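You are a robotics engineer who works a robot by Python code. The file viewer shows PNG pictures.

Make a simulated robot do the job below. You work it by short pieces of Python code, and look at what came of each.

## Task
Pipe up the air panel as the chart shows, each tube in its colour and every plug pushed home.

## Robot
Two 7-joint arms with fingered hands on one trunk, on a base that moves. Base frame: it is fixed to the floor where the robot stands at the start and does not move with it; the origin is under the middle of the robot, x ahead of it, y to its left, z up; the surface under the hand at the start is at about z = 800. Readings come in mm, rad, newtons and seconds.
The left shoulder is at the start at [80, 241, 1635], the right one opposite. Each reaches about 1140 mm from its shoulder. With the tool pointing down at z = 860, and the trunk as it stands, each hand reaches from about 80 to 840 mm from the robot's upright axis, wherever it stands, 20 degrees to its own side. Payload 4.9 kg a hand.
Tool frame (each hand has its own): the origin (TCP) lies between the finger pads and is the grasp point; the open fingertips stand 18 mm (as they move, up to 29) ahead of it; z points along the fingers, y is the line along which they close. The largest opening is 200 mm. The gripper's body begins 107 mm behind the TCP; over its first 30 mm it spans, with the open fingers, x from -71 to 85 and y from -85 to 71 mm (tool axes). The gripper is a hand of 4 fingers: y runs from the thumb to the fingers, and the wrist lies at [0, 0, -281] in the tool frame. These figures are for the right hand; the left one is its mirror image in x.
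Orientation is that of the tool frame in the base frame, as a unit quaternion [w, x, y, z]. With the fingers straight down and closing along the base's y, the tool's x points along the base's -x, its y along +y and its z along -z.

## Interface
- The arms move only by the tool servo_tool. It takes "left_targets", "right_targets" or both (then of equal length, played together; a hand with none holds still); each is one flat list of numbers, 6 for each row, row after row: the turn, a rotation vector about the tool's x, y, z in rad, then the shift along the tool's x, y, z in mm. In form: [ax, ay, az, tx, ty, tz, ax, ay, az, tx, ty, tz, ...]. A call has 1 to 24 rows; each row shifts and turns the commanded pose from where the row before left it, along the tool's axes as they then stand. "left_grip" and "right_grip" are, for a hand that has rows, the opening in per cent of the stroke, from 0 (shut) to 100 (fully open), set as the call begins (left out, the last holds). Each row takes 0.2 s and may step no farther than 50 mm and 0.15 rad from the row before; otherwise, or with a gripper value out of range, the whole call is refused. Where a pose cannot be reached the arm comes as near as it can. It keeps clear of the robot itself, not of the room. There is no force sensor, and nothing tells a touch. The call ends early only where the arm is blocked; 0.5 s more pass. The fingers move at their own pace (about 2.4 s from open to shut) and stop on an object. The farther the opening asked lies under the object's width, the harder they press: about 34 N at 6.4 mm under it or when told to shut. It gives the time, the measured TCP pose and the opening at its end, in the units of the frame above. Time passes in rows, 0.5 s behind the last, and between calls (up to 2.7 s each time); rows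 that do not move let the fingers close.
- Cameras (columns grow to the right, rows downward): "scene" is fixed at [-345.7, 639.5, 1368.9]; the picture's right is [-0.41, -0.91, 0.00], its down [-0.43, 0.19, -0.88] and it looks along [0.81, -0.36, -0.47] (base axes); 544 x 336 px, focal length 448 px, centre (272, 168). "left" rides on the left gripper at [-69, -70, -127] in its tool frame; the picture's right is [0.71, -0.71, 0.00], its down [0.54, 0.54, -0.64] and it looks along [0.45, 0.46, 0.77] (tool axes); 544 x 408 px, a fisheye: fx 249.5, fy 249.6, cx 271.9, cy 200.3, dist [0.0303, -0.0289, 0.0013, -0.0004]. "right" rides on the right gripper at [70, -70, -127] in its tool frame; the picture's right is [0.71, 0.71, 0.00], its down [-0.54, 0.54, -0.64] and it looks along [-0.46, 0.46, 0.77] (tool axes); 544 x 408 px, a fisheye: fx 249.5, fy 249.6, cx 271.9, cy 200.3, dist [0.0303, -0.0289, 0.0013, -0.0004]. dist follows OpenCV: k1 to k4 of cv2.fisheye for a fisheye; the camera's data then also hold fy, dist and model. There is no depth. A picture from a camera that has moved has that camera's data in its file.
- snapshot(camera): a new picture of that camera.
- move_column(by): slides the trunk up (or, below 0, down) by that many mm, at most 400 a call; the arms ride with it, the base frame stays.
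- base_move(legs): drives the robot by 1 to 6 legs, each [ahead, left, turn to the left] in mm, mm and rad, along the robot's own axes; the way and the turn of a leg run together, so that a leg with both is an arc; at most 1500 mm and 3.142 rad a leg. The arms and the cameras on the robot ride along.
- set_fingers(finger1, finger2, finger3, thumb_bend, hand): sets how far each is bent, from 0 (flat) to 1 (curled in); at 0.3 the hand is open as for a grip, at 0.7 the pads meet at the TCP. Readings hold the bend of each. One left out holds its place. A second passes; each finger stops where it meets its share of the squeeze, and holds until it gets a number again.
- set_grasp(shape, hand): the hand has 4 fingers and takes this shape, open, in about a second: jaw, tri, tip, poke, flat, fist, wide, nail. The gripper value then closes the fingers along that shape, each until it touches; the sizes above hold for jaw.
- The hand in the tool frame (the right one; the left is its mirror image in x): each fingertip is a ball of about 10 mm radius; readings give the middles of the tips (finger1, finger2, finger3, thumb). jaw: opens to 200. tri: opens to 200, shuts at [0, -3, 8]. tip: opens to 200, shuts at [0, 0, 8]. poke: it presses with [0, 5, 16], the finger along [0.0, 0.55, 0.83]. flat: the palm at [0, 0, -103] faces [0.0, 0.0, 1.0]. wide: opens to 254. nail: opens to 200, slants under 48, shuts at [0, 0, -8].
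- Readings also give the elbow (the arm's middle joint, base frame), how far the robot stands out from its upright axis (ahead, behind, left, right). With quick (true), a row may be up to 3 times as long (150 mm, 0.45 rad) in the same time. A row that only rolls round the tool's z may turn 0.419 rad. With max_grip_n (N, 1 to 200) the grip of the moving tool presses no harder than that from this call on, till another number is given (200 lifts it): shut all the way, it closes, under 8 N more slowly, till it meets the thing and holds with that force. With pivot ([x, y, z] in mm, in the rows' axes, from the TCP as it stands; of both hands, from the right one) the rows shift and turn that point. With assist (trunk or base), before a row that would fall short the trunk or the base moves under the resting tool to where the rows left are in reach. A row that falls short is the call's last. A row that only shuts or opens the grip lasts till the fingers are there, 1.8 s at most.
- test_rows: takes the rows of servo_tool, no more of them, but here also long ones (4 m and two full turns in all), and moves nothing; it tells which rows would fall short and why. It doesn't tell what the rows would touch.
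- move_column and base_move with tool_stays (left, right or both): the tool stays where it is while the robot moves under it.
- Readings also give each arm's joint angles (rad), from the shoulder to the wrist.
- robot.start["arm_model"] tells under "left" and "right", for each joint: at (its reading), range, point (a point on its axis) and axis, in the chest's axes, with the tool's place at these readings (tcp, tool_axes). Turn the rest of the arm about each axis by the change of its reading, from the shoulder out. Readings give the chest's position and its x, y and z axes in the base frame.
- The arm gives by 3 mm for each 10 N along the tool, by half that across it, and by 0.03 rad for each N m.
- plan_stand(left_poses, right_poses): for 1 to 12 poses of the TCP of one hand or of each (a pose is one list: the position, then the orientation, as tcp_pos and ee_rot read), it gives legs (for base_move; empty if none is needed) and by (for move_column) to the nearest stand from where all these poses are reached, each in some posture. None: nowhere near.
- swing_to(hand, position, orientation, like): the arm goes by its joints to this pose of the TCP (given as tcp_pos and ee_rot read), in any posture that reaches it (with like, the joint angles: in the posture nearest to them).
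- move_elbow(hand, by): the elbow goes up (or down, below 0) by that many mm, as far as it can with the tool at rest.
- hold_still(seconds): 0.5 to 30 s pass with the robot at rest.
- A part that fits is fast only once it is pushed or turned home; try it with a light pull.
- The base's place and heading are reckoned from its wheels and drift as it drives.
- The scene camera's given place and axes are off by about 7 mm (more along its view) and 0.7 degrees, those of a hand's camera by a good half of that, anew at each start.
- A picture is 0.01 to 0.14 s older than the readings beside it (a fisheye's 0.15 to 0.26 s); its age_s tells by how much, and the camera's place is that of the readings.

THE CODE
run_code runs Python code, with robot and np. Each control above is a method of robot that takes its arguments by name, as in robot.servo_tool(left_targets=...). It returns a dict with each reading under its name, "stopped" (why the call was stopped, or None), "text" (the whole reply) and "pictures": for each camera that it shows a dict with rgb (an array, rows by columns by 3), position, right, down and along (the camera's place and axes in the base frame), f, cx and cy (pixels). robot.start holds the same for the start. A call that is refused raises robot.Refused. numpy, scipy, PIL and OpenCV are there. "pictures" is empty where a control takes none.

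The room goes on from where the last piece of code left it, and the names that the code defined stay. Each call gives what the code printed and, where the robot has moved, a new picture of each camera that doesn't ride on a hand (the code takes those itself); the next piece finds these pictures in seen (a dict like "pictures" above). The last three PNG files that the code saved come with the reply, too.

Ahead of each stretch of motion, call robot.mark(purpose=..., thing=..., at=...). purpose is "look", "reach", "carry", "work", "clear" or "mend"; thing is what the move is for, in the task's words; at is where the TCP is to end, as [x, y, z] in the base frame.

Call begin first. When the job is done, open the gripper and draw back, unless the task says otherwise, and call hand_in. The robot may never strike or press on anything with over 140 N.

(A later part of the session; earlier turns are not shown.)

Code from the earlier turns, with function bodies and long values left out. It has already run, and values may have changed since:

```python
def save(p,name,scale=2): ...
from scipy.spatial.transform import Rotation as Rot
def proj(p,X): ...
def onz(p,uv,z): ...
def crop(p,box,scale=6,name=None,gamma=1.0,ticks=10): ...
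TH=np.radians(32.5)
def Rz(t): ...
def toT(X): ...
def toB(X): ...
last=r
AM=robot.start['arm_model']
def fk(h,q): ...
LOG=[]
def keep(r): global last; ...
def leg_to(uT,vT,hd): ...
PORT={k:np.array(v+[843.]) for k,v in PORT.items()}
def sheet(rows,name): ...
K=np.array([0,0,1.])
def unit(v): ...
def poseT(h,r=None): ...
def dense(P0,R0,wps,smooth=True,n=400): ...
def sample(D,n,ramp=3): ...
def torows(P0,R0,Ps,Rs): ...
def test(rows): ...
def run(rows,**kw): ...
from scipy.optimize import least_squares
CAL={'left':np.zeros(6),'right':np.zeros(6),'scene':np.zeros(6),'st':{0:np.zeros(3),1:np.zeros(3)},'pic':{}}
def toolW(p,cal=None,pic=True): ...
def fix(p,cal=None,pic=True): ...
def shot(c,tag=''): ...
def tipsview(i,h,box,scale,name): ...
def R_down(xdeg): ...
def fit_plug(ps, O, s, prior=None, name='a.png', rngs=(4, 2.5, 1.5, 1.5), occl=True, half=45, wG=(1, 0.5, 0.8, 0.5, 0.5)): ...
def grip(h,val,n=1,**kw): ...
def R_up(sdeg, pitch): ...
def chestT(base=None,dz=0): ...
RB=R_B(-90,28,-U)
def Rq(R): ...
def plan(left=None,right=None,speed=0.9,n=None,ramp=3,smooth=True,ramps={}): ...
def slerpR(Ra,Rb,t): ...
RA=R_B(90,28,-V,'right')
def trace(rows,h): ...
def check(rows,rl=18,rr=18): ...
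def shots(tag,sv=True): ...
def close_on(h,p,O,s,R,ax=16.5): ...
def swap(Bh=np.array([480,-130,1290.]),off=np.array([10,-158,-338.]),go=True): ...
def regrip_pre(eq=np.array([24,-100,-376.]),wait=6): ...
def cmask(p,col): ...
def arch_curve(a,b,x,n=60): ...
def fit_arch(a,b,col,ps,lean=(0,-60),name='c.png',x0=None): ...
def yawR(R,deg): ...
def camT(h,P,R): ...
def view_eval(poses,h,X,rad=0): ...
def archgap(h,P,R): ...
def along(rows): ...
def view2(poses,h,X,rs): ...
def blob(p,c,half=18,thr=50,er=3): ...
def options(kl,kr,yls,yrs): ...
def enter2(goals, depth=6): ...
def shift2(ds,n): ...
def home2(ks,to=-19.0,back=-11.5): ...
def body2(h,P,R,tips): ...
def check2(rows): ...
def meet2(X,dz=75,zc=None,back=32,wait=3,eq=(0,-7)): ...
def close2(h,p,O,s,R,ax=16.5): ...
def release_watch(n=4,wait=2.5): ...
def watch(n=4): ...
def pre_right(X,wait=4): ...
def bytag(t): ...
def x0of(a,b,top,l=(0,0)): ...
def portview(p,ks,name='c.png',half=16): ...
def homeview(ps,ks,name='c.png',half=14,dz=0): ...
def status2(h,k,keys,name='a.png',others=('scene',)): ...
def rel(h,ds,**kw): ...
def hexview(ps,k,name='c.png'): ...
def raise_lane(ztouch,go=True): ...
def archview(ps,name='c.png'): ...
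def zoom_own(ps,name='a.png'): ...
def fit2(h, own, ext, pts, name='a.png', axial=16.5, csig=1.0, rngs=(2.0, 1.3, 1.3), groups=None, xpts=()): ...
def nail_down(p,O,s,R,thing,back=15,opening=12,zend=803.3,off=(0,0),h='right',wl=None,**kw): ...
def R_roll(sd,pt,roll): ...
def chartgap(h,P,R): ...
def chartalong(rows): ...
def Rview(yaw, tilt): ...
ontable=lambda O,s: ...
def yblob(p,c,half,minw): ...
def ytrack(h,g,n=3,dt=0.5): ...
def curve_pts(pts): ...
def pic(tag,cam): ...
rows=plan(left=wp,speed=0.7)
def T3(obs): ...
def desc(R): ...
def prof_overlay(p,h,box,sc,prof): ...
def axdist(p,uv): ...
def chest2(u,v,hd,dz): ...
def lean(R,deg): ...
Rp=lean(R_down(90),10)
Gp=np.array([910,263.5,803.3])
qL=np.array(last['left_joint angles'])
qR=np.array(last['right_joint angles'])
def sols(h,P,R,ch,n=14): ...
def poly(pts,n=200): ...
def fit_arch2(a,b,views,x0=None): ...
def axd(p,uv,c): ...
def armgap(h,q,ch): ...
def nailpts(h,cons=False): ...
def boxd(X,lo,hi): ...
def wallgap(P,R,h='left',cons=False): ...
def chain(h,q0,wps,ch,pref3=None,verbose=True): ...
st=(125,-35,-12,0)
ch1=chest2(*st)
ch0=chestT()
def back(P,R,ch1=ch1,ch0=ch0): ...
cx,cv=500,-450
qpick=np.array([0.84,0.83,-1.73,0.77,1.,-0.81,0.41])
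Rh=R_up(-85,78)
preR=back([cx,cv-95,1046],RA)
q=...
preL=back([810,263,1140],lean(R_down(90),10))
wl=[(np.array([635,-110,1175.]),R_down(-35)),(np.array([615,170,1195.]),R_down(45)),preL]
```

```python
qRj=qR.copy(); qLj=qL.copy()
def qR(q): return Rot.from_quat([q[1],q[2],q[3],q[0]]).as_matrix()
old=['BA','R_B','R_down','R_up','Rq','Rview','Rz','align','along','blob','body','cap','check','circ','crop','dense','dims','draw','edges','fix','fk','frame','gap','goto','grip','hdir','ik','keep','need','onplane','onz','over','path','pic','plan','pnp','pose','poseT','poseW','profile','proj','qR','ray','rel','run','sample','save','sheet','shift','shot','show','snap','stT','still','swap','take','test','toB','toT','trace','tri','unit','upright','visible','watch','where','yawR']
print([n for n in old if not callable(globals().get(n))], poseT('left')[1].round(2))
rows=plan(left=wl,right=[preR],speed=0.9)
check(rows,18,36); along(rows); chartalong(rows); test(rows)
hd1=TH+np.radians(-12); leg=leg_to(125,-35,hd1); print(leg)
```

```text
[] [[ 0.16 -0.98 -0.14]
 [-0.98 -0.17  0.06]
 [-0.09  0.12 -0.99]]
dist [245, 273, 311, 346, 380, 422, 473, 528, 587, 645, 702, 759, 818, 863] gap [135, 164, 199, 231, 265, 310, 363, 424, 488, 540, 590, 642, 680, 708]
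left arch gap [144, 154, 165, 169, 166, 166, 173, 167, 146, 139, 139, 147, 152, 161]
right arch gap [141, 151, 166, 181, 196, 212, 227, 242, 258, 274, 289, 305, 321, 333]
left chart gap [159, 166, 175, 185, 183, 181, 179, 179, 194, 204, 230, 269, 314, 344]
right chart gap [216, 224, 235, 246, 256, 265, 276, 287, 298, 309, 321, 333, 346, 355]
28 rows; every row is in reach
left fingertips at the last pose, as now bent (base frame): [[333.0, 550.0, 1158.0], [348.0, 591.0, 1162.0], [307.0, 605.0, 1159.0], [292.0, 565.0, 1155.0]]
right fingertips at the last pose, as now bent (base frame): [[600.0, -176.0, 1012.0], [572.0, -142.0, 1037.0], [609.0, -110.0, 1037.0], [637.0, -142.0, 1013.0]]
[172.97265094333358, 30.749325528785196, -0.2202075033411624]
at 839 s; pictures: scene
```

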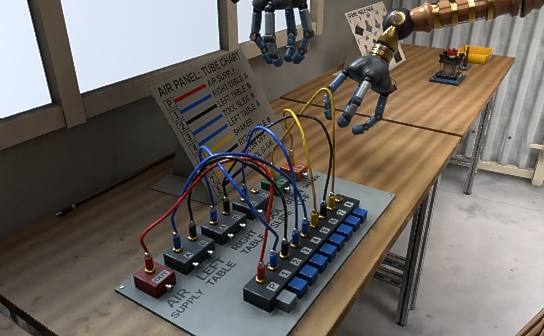

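```python
preL=back([810,263,1140],lean(R_down(66),10))
wl=[(np.array([635,-110,1175.]),R_down(-42)),(np.array([615,170,1195.]),R_down(28)),preL]
robot.mark(purpose="reach",thing="the black tube behind the chart",at=toB(Gp).round().tolist())
keep(robot.set_grasp(shape='nail',hand='left'))
rows=plan(left=wl,right=[preR],speed=0.97,ramp=3); print(len(rows['left']))
if len(rows['left'])>24: rows=plan(left=wl,right=[preR],speed=0.99,ramp=2); print(len(rows['left']))
r=run(rows,left_grip=13,right_grip=32); print(r['stopped'])
for h in('left','right'): print(poseT(h)[0].round(1),desc(poseT(h)[1]),last[h+'_joint angles'],toT(last[h+'_elbow']).round())
pL,pR,pS=shots('before base')
```

```text
23
None
[ 552.3  390.5 1137.5] z az   12 tilt  10 | x az   78 el   4 [1.407, 0.948, -1.634, 1.944, 0.848, -1.602, 0.279] [ 124.  546. 1372.]
[ 426.2 -465.2 1044.8] z az  102 tilt  28 | x az -126 el -20 [-1.484, -0.899, 1.36, 1.719, 1.37, -1.529, -2.431] [  43. -635. 1346.]
at 845 s; pictures: scene, left.png, right.png, scene.png
```

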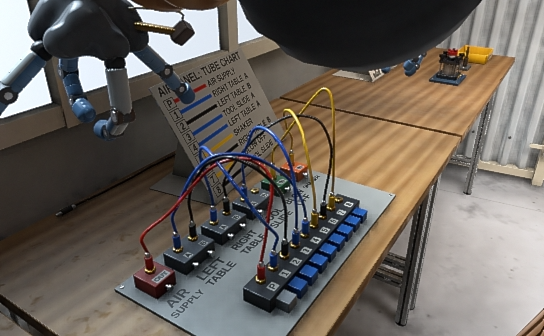

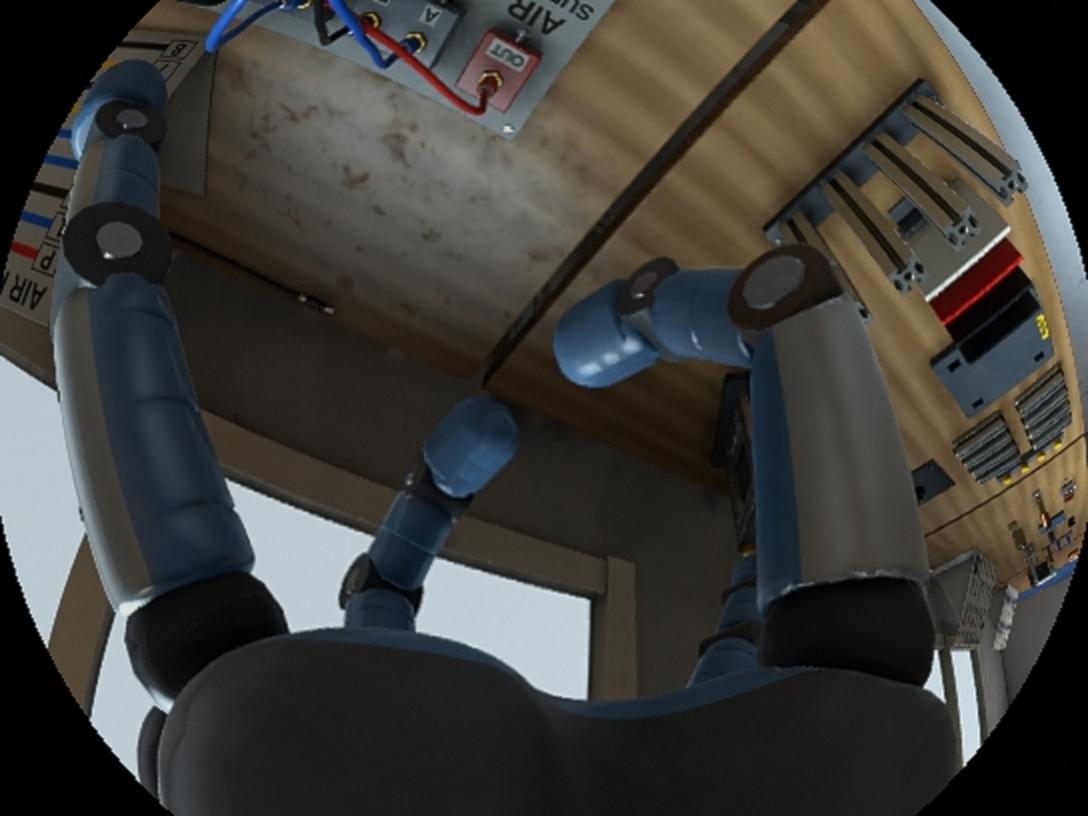

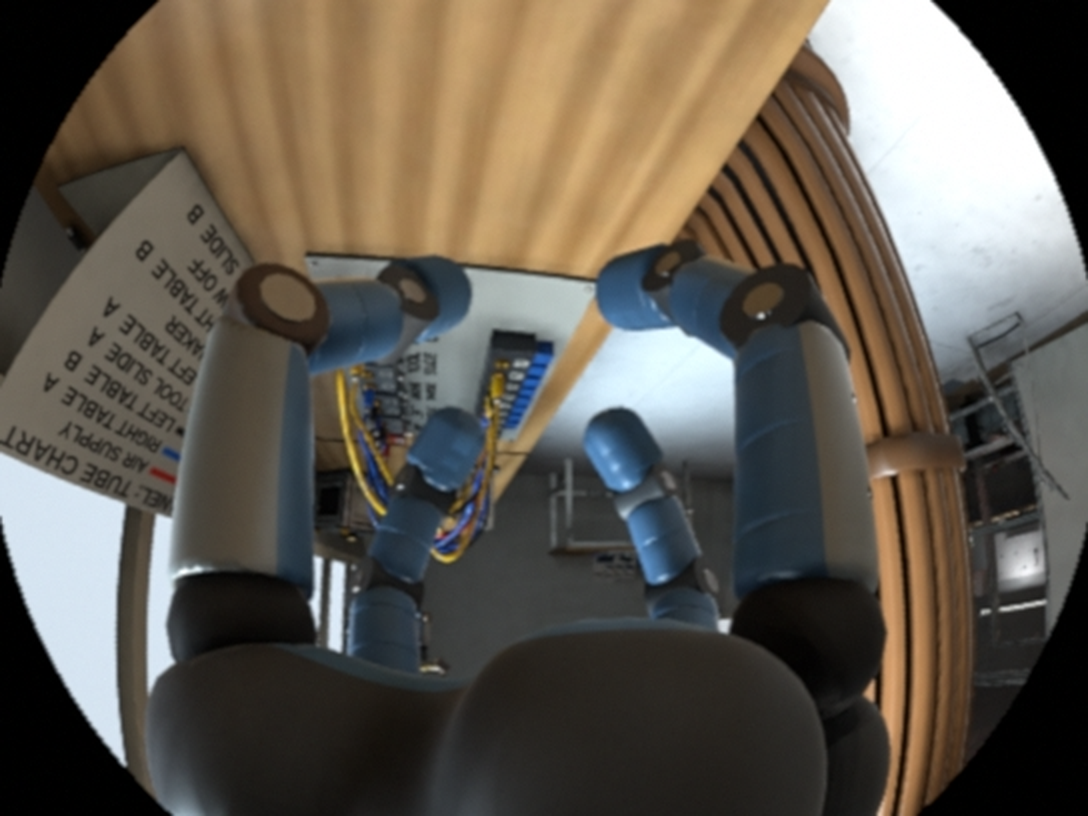

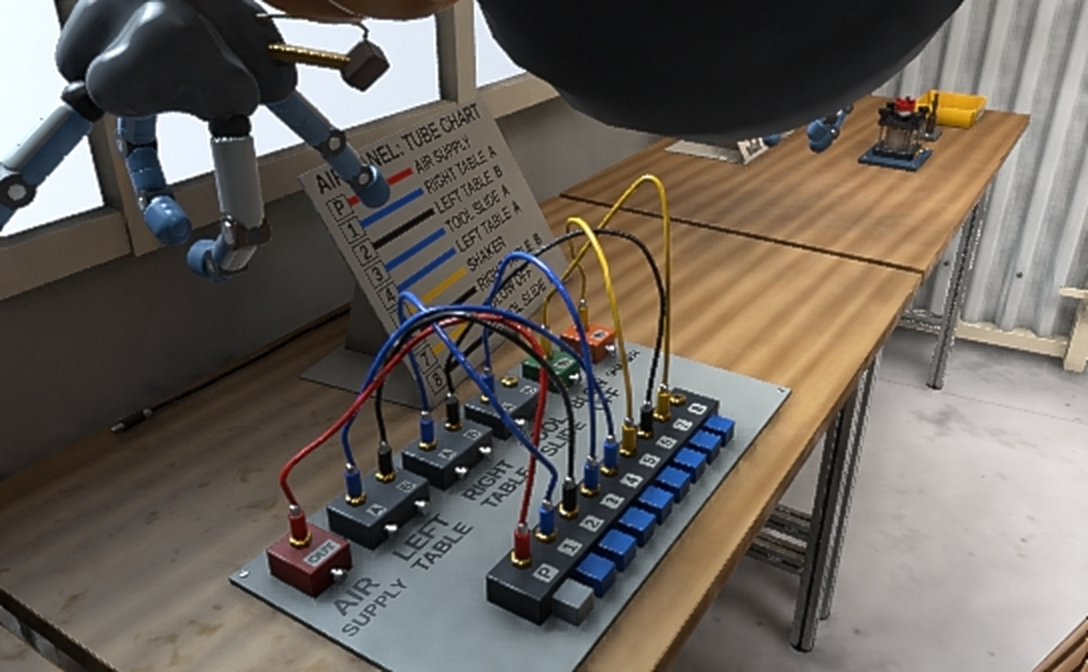

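```python
sheet([[crop(pL,(80,190,330,320),5,None,0.55,ticks=10)],[crop(pR,(280,20,530,260),5,None,0.8,ticks=20)[:700]]],'a.png')
O,s=fit_plug([pL,pS],np.array([909.5,278.6,807.25]),np.array([0,1.,0]),ontable,name='b.png',rngs=(2,1.5,1.2,1.2),half=20)
print([axd(pR,uv,(-50,-48)) for uv in [(345,108),(355,124),(368,165),(436,232)]], toT(onz(fix(pR),(37,118),807)).round())
```

```text
plug O [909.21 278.76 807.25] s [0.028 1.    0.001] sd [0.44 0.37 0.15] [1.6 0.9] n [38, 39] cost 10.9
[(101, 456), (77, 540), (61, 715), (112, 974)] [ 914. -240.  807.]
at 845 s; pictures: a.png, b.png
```

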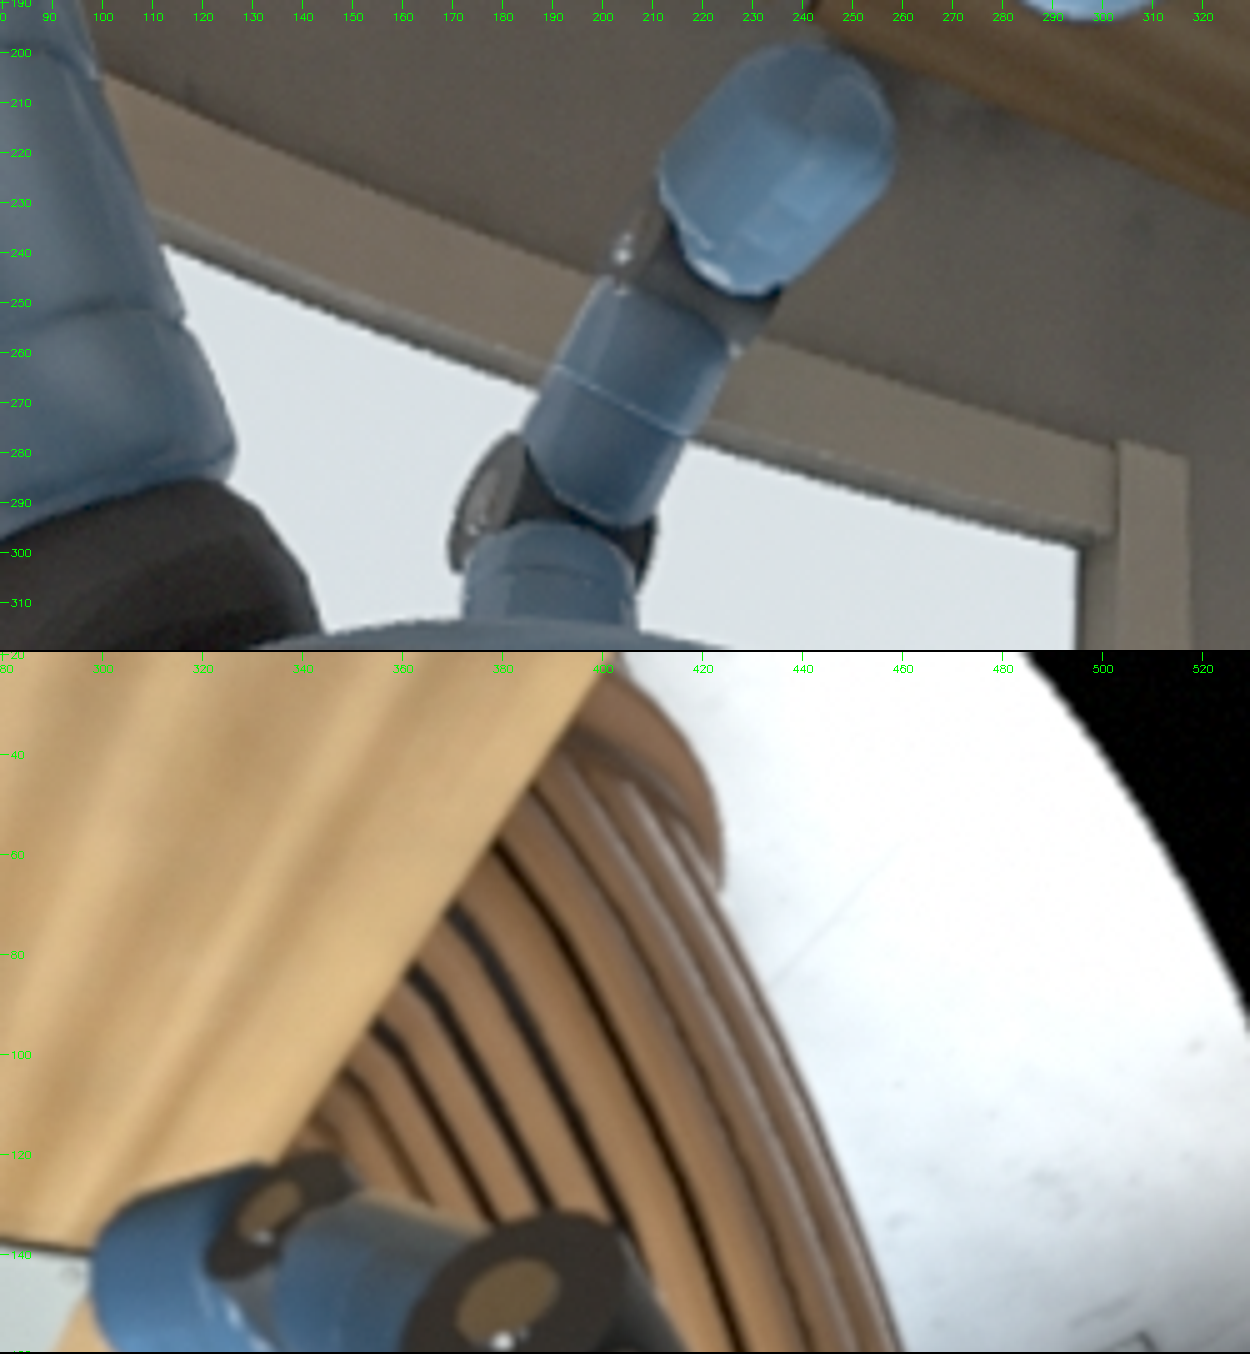

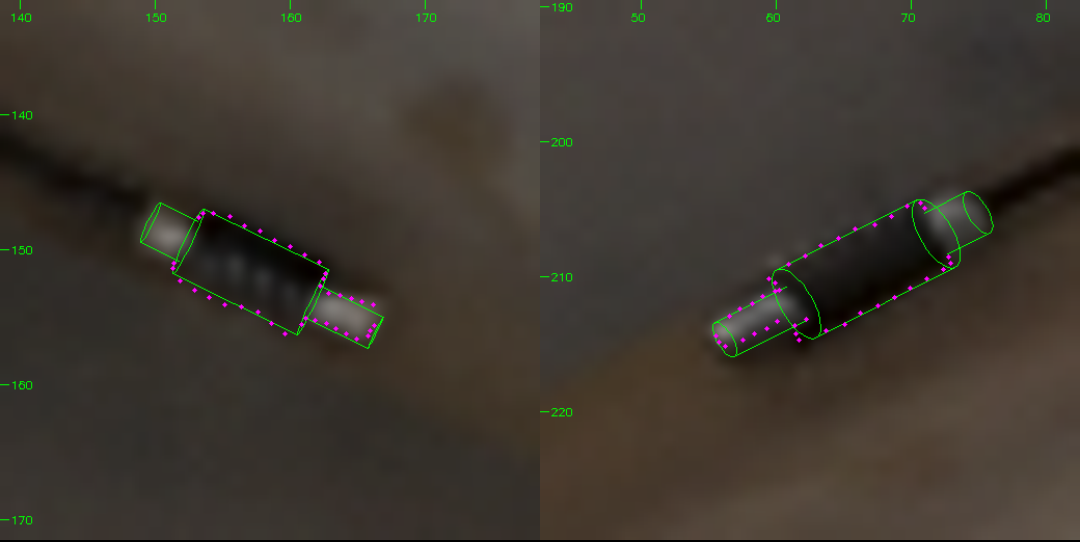

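```python
def line_uz(views):
    def res(x):
        out=[]
        for p,pts in views:
            q=fix(p); X=toB(np.column_stack([np.full(1500,x[0]),np.linspace(-300,900,1500),np.full(1500,x[1])])); uv=proj(q,X)
            for a in pts:
                i=np.argmin(np.linalg.norm(uv-a,axis=1)); i=min(i,1498); t=unit(np.r_[uv[i+1]-uv[i],0])[:2]; out.append((a-uv[i])@[-t[1],t[0]])
        return np.array(out)
    s=least_squares(res,[950,1000],diff_step=1e-4); print(s.x.round(1),s.fun.round(1))
line_uz([(pL,np.array([(105,205),(150,226),(197,244),(240,258.5),(300,277.5)])),(pS,np.array([(2,148.5),(60,127),(90,116.3),(149,94.5)])),(LOG[0],np.array([(124,100),(128,145),(132,175)])),(LOG[205],np.array([(473,284),(507,238),(541,184)]))])
line_uz([(pL,np.array([(115,238.5),(150,253.5),(185,267),(220,278.5),(293,298.5)])),(pS,np.array([(2,117),(48,103),(85,91.5),(180,61.5)])),(LOG[0],np.array([(75.5,102),(83,155),(95,197)]))])
```

```text
[960.7 974.7] [-1.6 -0.5 -1.  -1.9 -2.   0.4  0.6  0.3  0.5  0.3 -0.3 -0.5  5.   0.4 -0.8]
[ 995.3 1022.8] [-1.3 -0.8 -0.3 -0.4 -0.7  1.3  0.7  0.6  0.6 -0.3  0.9 -0.4]
at 845 s; pictures: none, as the robot has not moved
```

```python
robot.mark(purpose="reach",thing="the black tube behind the chart",at=toB(Gp).round().tolist())
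leg=leg_to(125,-35,hd1)
r=keep(robot.base_move(legs=[leg])); print(r['stopped'],last['robot x, y, heading'],toT(np.r_[last['robot x, y, heading'][:2],0]).round(1))
CUR=2; CAL['st'][2]=np.zeros(3)
for h in('left','right'): print(poseT(h)[0].round(1),desc(poseT(h)[1]),last[h+'_joint angles'],toT(last[h+'_elbow']).round())
pL,pR,pS=shots('after base')
```

```text
None [124.5, 39.7, 0.358] [126.3 -33.4   0. ]
[ 809.2  262.5 1136.8] z az    0 tilt  10 | x az   66 el   4 [1.407, 0.948, -1.634, 1.944, 0.85, -1.602, 0.279] [ 424.  508. 1370.]
[ 501.3 -545.7 1044.6] z az   91 tilt  28 | x az -139 el -19 [-1.485, -0.901, 1.358, 1.721, 1.367, -1.531, -2.424] [  89. -629. 1351.]
at 847 s; pictures: scene, left.png, right.png, scene.png
```

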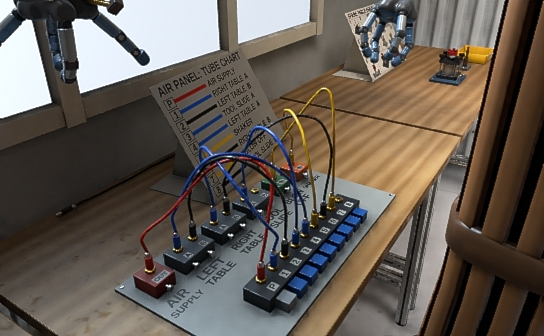

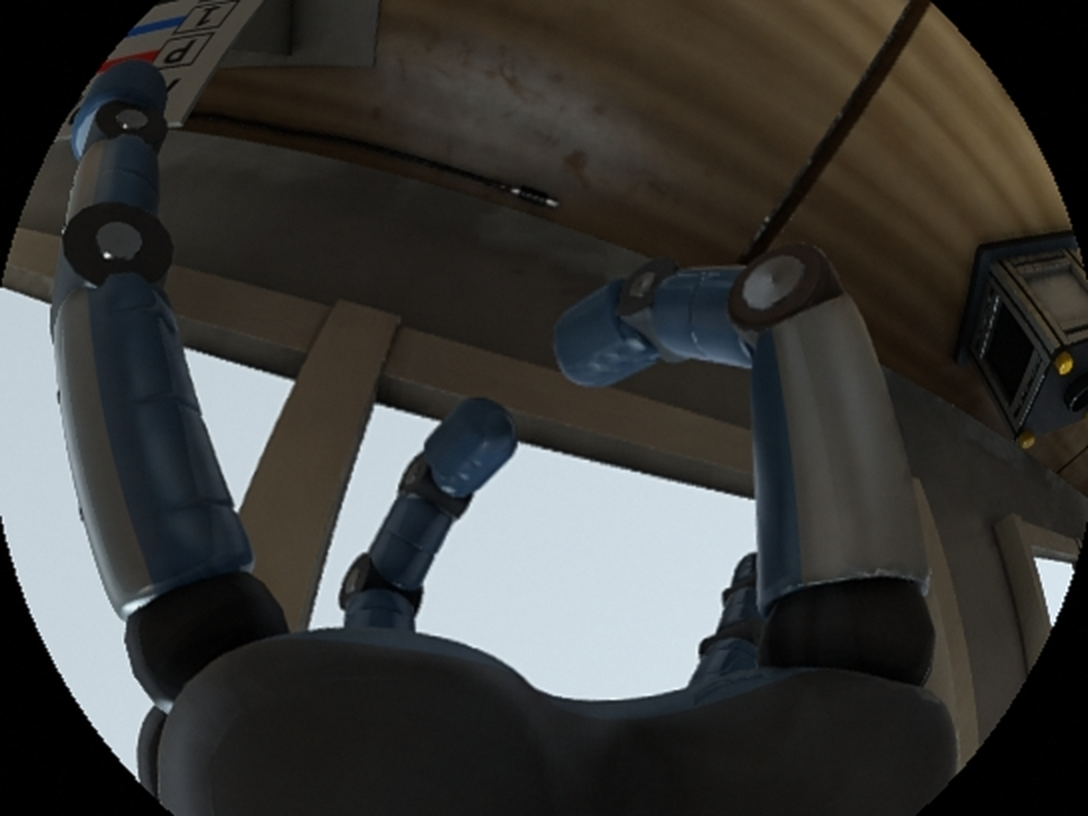

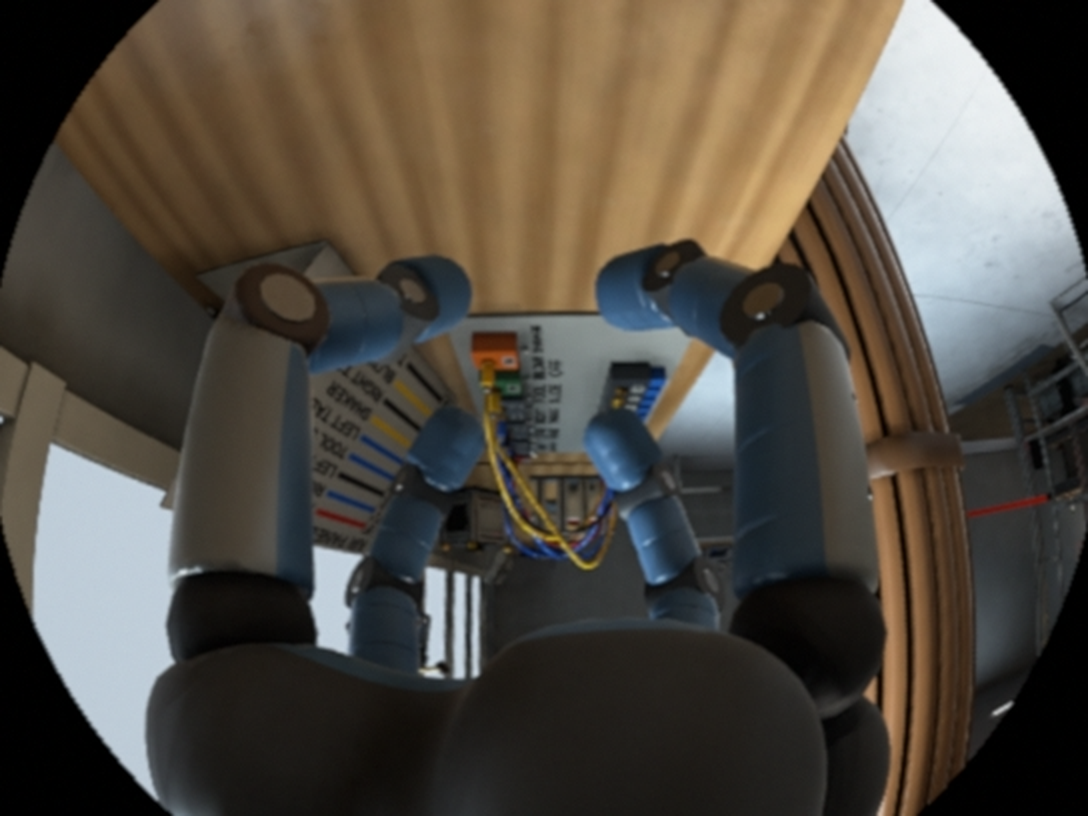

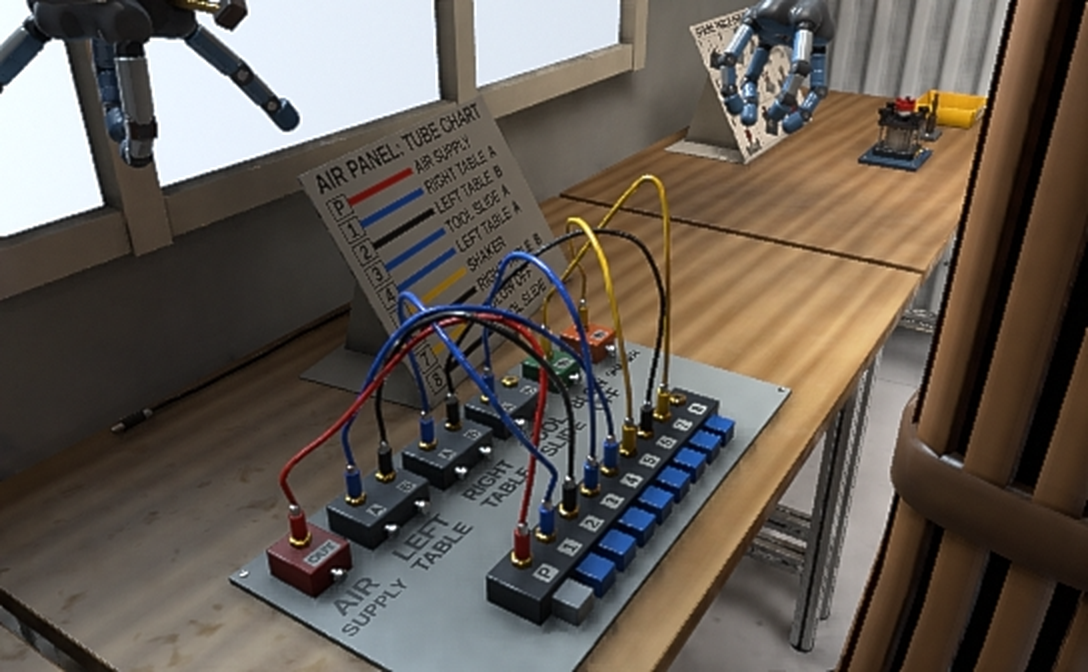

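```python
Oref=O.copy()
O1,s1=fit_plug([pL],Oref,np.array([0.02,1,0]),ontable,name='a.png',rngs=(3,2,1.2,1.2),half=20)
O2,s2=fit_plug([pR],PORT['SH'],-K,lambda O,s:np.r_[(O[2]-845.5)/0.2,(s+K)/0.01],name='b.png',rngs=(2.5,2,1.2,1.2),half=20)
print(O1-Oref,O2-PORT['SH'])
sheet([[crop(pL,(80,120,390,260),4,None,0.5,ticks=10)]],'c.png')
```

```text
plug O [910.05 283.59 807.25] s [ 0.009  1.    -0.   ] sd [0.32 0.36 0.15] [1.2 0.8] n [39] cost 2.6
plug O [ 564.18 -156.24  845.5 ] s [-0.002 -0.001 -1.   ] sd [0.33 1.3  0.2 ] [0.6 0.6] n [31] cost 5.6
[8.39341992e-01 4.83505150e+00 1.98350202e-03] [-1.70846429 -8.46671694 -0.03905244]
at 847 s; pictures: a.png, b.png, c.png
```

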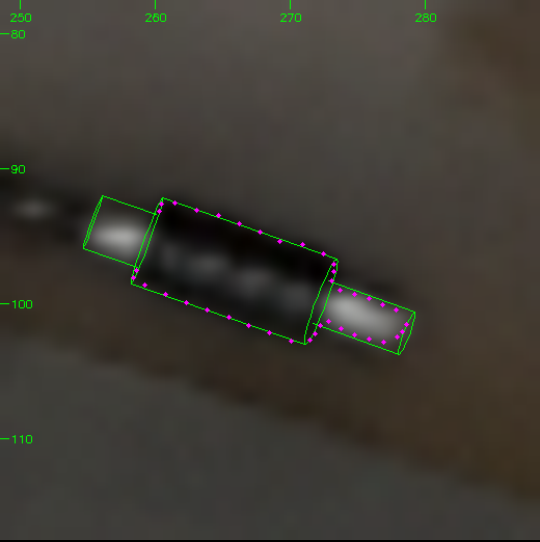

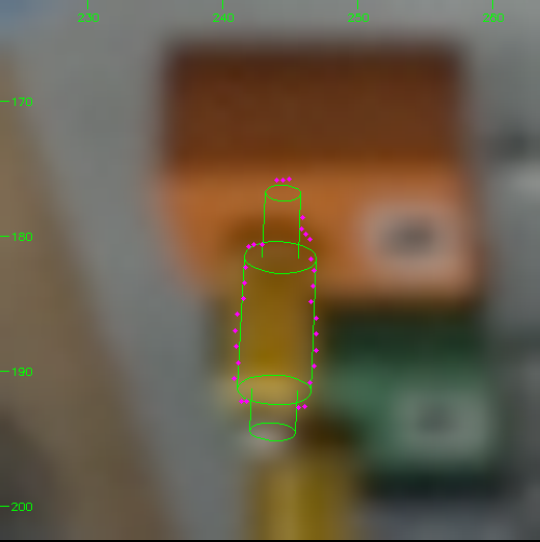

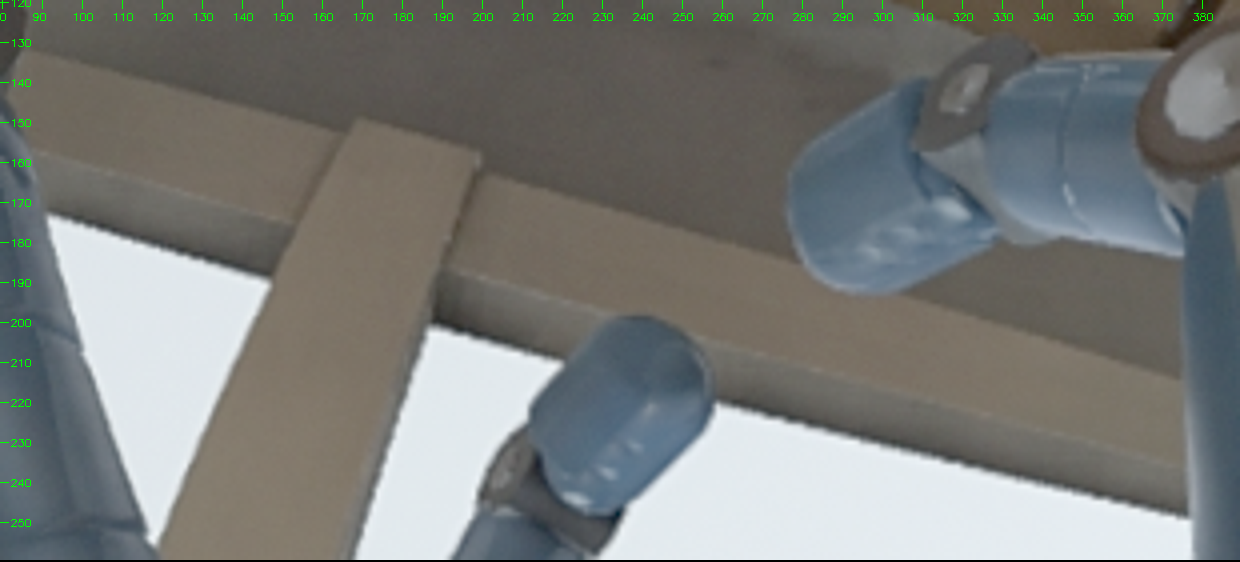

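```python
CAL['st'][2]=np.r_[toB([-0.8,-3.5,0])[:2],0]
line_uz([(pL,np.array([(90,133),(160,152),(205,163.5),(270,183),(310,195),(370,214)])),(pS,np.array([(2,148.5),(60,127),(90,116.3),(149,94.5)]))])
line_uz([(pL,np.array([(92,173),(190,201),(260,220),(375,249)])),(pS,np.array([(2,117),(48,103),(85,91.5),(180,61.5)]))])
T3([(pS,(67.5,127)),(pL,(199,157.5))]);T3([(pS,(85.5,121)),(pL,(168,149))])
gp=O1-s1*15; print(gp)
wl=[(np.array([835,gp[1],980.]),lean(R_down(82),12)),(np.array([886,gp[1],866.]),lean(R_down(90),13))]
rows=plan(left=wl,speed=0.7); test(rows)
print([wallgap(*a,cons=True) for a in trace(rows,'left')])
```

```text
[958.2 976.9] [ 0.5  0.6 -0.6 -0.2 -0.3  0.  -0.1  0.1 -0.1  0.1]
[ 988.5 1027.2] [ 0.5 -0.3 -0.3  0.1  0.3 -0.1 -0.2 -0.1]
[953.  191.6 972.9] [[0.3, 0.1], [0.2, 0.4]]
[956.5 141.9 969.8] [[0.3, 0.1], [0.2, 0.4]]
[909.90749438 268.5941917  807.24813968]
11 rows; every row is in reach
left fingertips at the last pose, as now bent (base frame): [[678.0, 576.0, 879.0], [620.0, 712.0, 879.0], [522.0, 823.0, 879.0], [582.0, 688.0, 869.0]]
[[114, 81, 75], [115, 81, 59], [110, 79, 37], [104, 77, 28], [96, 69, 37], [88, 51, 54], [78, 39, 75], [65, 26, 97], [51, 18, 95], [41, 16, 97], [38, 16, 99]]
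at 847 s; pictures: scene
```

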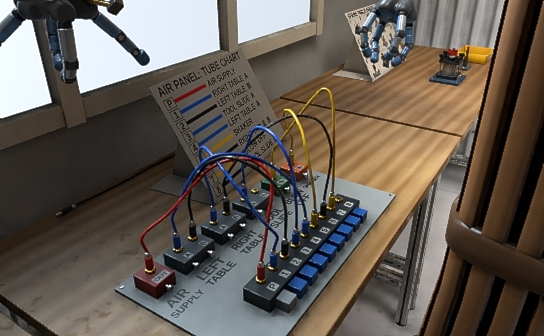

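```python
SILL=956.
wl=[(np.array([842,gp[1]+22,1030.]),lean(R_down(78),11)),(np.array([886,gp[1],866.]),lean(R_down(90),13))]
rows=plan(left=wl,speed=0.6); print(np.min([wallgap(*a,cons=True) for a in trace(rows,'left')],0))
robot.mark(purpose="reach",thing="the black tube's plug behind the chart",at=toB(np.r_[gp[:2],803]).round().tolist())
r=run(rows); print(r['stopped'],poseT('left')[0].round(1),desc(poseT('left')[1]),last['left_joint angles'],toT(last['left_elbow']).round(),last['left_fingertips'],last['left_gripper_width'])
pL=shot('left','over bk3'); pS=shot('scene','over bk3'); save(pL,'left.png')
O,s=fit_plug([pL],Oref,np.array([0.01,1,0]),ontable,rngs=(3,2,1.5,1.2,1.2),half=35)
```

```text
[38 13 46]
None [884.3 267.5 867.7] z az    0 tilt  13 | x az   90 el   0 [1.161, 0.677, -1.569, 1.21, 0.613, -1.082, 0.424] [ 450.  388. 1285.] [[-146.3, 0.3, -12.4], [-0.3, 23.2, -8.2], [146.4, -0.3, -13.0], [-0.2, -22.8, -7.6]] 27.3
plug O [908.97 279.64 807.23] s [0.022 1.    0.001] sd [0.26 0.24 0.15] [0.9 0.5] n [29] cost 5.5
at 851 s; pictures: scene, left.png, a.png
```

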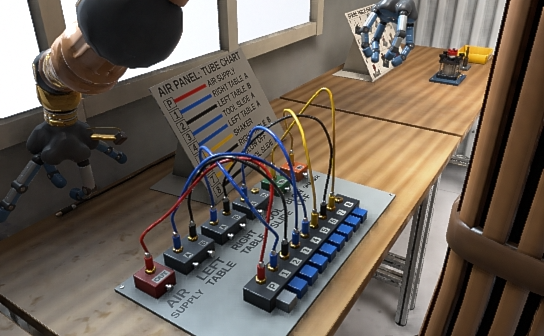

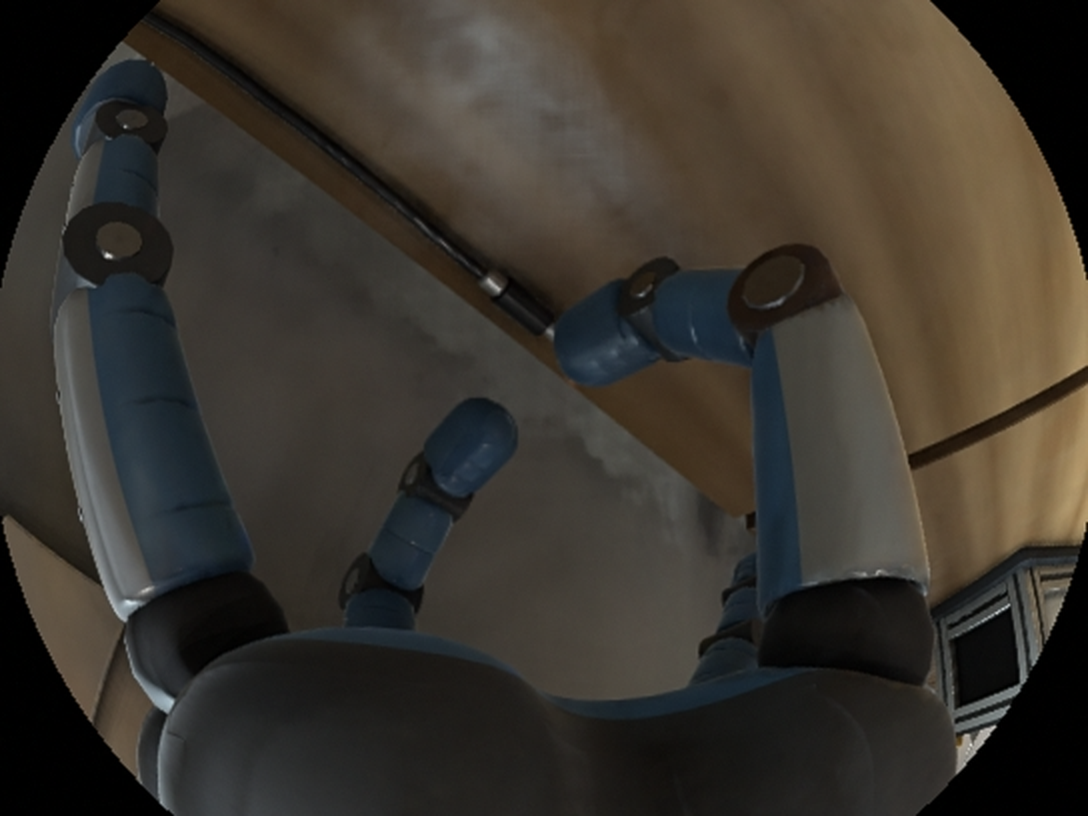

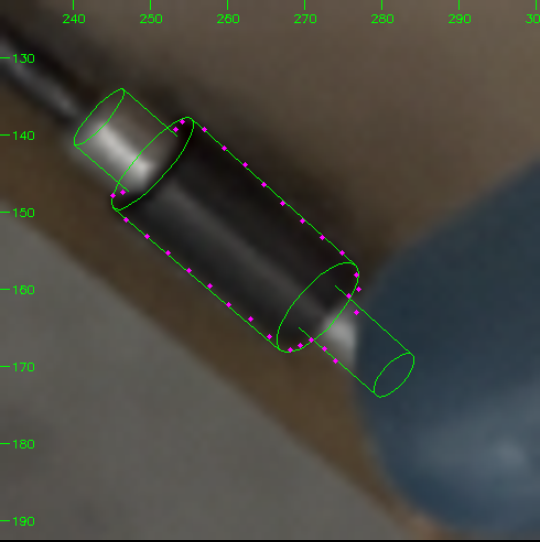

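```python
g=O-s*15; az=np.degrees(np.arctan2(s[1],s[0]))
Pw,Rw=toolW(pL); P0,R0=toT(Pw),Rz(-TH)@Rw
wp=[(np.array([g[0]-3,g[1],828.]),lean(R_down(az),12)),(np.array([g[0]-1,g[1],813.]),lean(R_down(az),10)),(np.array([g[0]-0.2,g[1],803.5]),lean(R_down(az),9))]
Ps,Rs=sample(dense(P0,R0,wp[:1]),4,1.5)
Ps=np.vstack([Ps,(wp[0][0]+wp[1][0])/2,wp[1][0],(wp[1][0]+wp[2][0])/2,wp[2][0]]); Rs=list(Rs)+[slerpR(wp[0][1],wp[1][1],.5),wp[1][1],slerpR(wp[1][1],wp[2][1],.5),wp[2][1]]
print([wallgap(a,b,cons=True)[:2] for a,b in zip(Ps,Rs)])
rows={'left':torows(P0,R0,Ps,Rs)}
t_=robot.test_rows(left_targets=[float(x) for x in rows['left'].ravel()])['text']; print(t_)
if 'every row is in reach' in t_:
    r=run(rows); print(r['stopped'])
    p=shot('left','nail down'); P,R=toolW(p); print(np.round([toT(P+R@np.array(t)) for t in last['left_fingertips']],1).tolist(), toT(P).round(1),g.round(1),last['left_gripper_width'],last['left_fingertips'],desc(poseT('left')[1]))
    tipsview(p['id'],'left',(180,100,370,290),4,'b.png')
    fit_plug([p],O,s,ontable,rngs=(2,1.5,1.2),half=45)
```

```text
[[36, 20], [28, 17], [21, 13], [17, 14], [15, 10], [13, 6], [12, 7], [11, 5]]
every row is in reach
left fingertips at the last pose, as now bent (base frame): [[697.0, 589.0, 816.0], [642.0, 726.0, 815.0], [546.0, 839.0, 816.0], [603.0, 703.0, 807.0]]
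None
[[904.2, 118.2, 816.9], [930.2, 263.8, 816.1], [909.0, 410.9, 816.6], [885.4, 265.4, 809.8]] [908.7 264.4 804.2] [908.6 264.6 807.2] 27.2 [[-146.3, 0.3, -12.4], [-0.3, 23.2, -8.2], [146.4, -0.3, -13.0], [0.5, -22.1, -9.3]] z az   -2 tilt   9 | x az   89 el  -0
plug O [907.53 279.33 807.26] s [-0.009  1.    -0.006] sd [0.24 0.22 0.15] [1.  0.5] n [29] cost 10.8
at 853 s; pictures: scene, b.png, a.png
```

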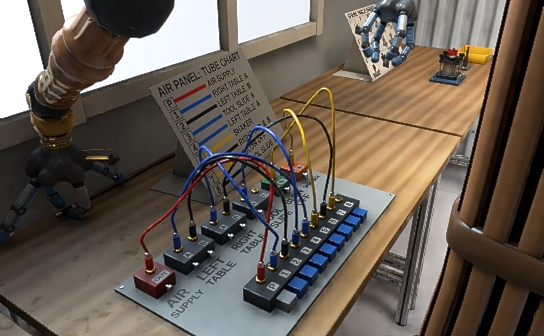

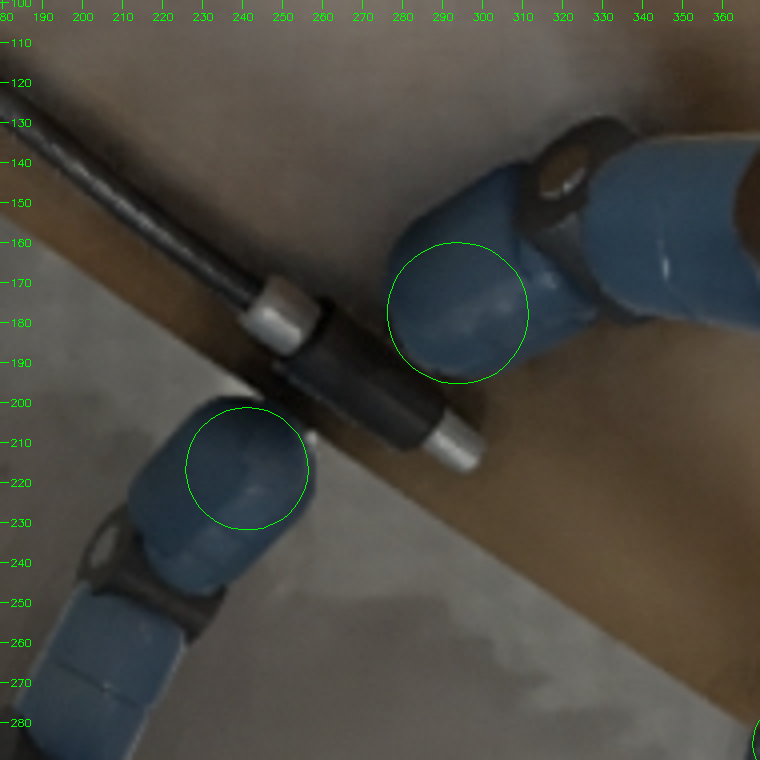

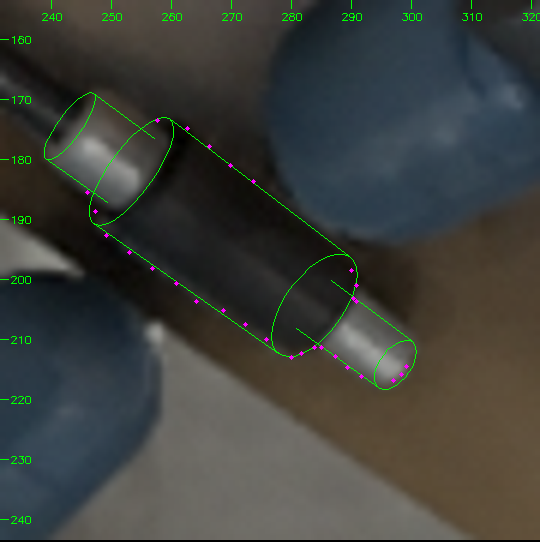

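```python
print([(i,toT(toolW(LOG[i])[0])[2].round(1),LOG[i]['r']['right_fingertips'][1],LOG[i]['r']['right_fingertips'][3]) for i in (151,211,302,359,448,580)])
P,R=poseT('left'); R2=lean(R,-1.5); P2=P+[-0.7,0,-2.2]
r=run({'left':torows(P,R,[P2],[R2])})
print(toT(toolW(shot('left','nail down'))[0]).round(1),last['left_fingertips'])
robot.mark(purpose="reach",thing="the black tube's plug behind the chart",at=toB(P2).round().tolist())
r=grip('left',0,max_grip_n=5); print(last['left_gripper_width'],last['left_fingertips'],poseT('left')[0].round(1))
p=shot('left','nail shut'); tipsview(p['id'],'left',(190,120,350,280),5,'b.png')
```

```text
[(151, np.float64(812.3), [-0.4, 29.6, -7.7], [0.3, -28.6, -9.4]), (211, np.float64(803.6), [0.3, 20.9, -8.8], [0.2, -21.2, -8.6]), (302, np.float64(803.8), [0.0, 16.4, -9.3], [0.1, -19.3, -8.1]), (359, np.float64(804.4), [-0.8, 17.1, -8.2], [0.2, -16.3, -7.3]), (448, np.float64(805.2), [0.8, 22.4, -8.0], [0.5, -22.1, -7.5]), (580, np.float64(803.0), [-0.4, 17.0, -11.3], [-0.1, -20.4, -10.6])]
[909.7 264.5 802.9] [[-146.3, 0.3, -12.4], [-0.3, 23.2, -8.2], [146.4, -0.3, -13.0], [0.3, -21.2, -8.8]]
9.8 [[-142.5, -0.3, -11.2], [-0.1, 15.2, -8.1], [136.1, -0.2, -5.9], [-0.2, -13.5, -9.0]] [910.8 268.3 803.2]
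at 855 s; pictures: scene, b.png
```

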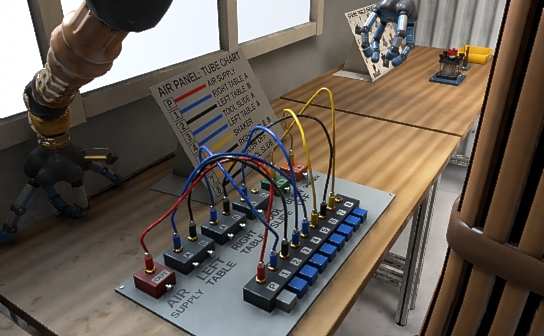

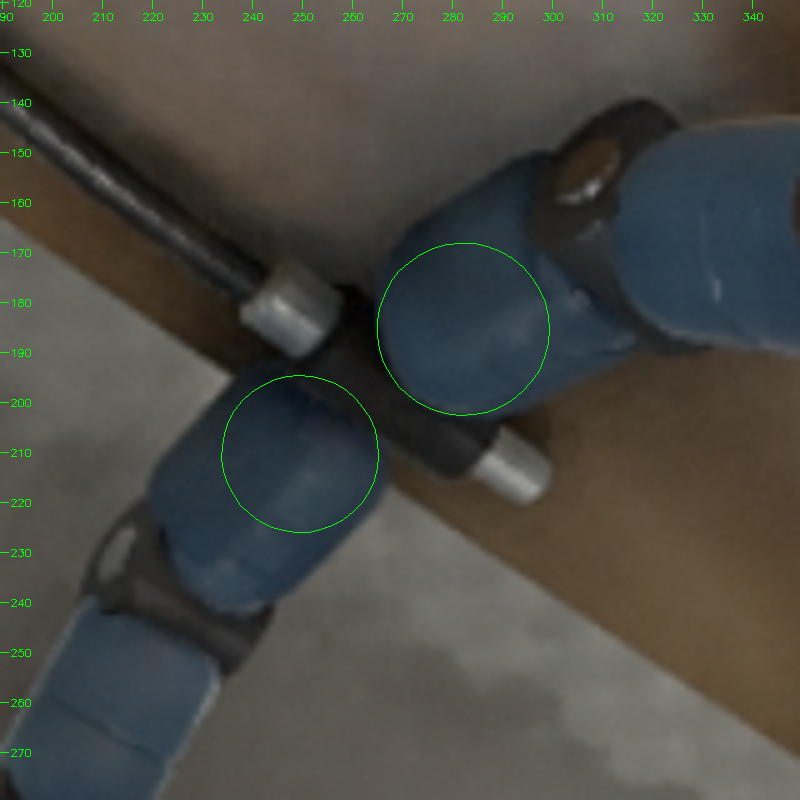

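```python
robot.mark(purpose="carry",thing="the black tube for port 8",at=toB([500,-450,1400]).round().tolist())
P,R=poseT('left')
Ps=[P+[-4,0,7],P+[-13,0,15],P+[-24,0,24]]; print([wallgap(a,R,cons=True)[:2] for a in Ps])
r=run({'left':torows(P,R,Ps,[R]*3)}); print(r['stopped'],last['left_gripper_width'],last['left_fingertips'])
p=shot('left','nail lift'); tipsview(p['id'],'left',(190,120,350,280),5,'b.png'); save(p,'left.png')
Pw,Rw=toolW(p); P0,R0=toT(Pw),Rz(-TH)@Rw
O3,s3_=fit_plug([p],P0+R0@[15,0,-2],R0[:,0],lambda O,s:np.r_[(R0.T@(O-P0))[1]/0.5-0.0*s[0]],rngs=(3,2,1.5,1.2)); print(R0.T@(O3-P0),R0.T@s3_)
```

```text
[[11, 3], [20, 10], [31, 21]]
None 8.9 [[-126.7, -0.4, 0.8], [0.1, 13.9, -8.4], [123.1, -0.3, 2.7], [0.1, -13.1, -8.1]]
plug O [883.53 280.21 828.01] s [-0.023  1.     0.018] sd [0.5  0.5  0.64] [2.1 0.7] n [27] cost 3.0
[ 1.59423534e+01  1.30276067e-04 -3.00357076e+00] [ 0.99889994 -0.04103166 -0.0227007 ]
at 856 s; pictures: scene, b.png, left.png, a.png
```

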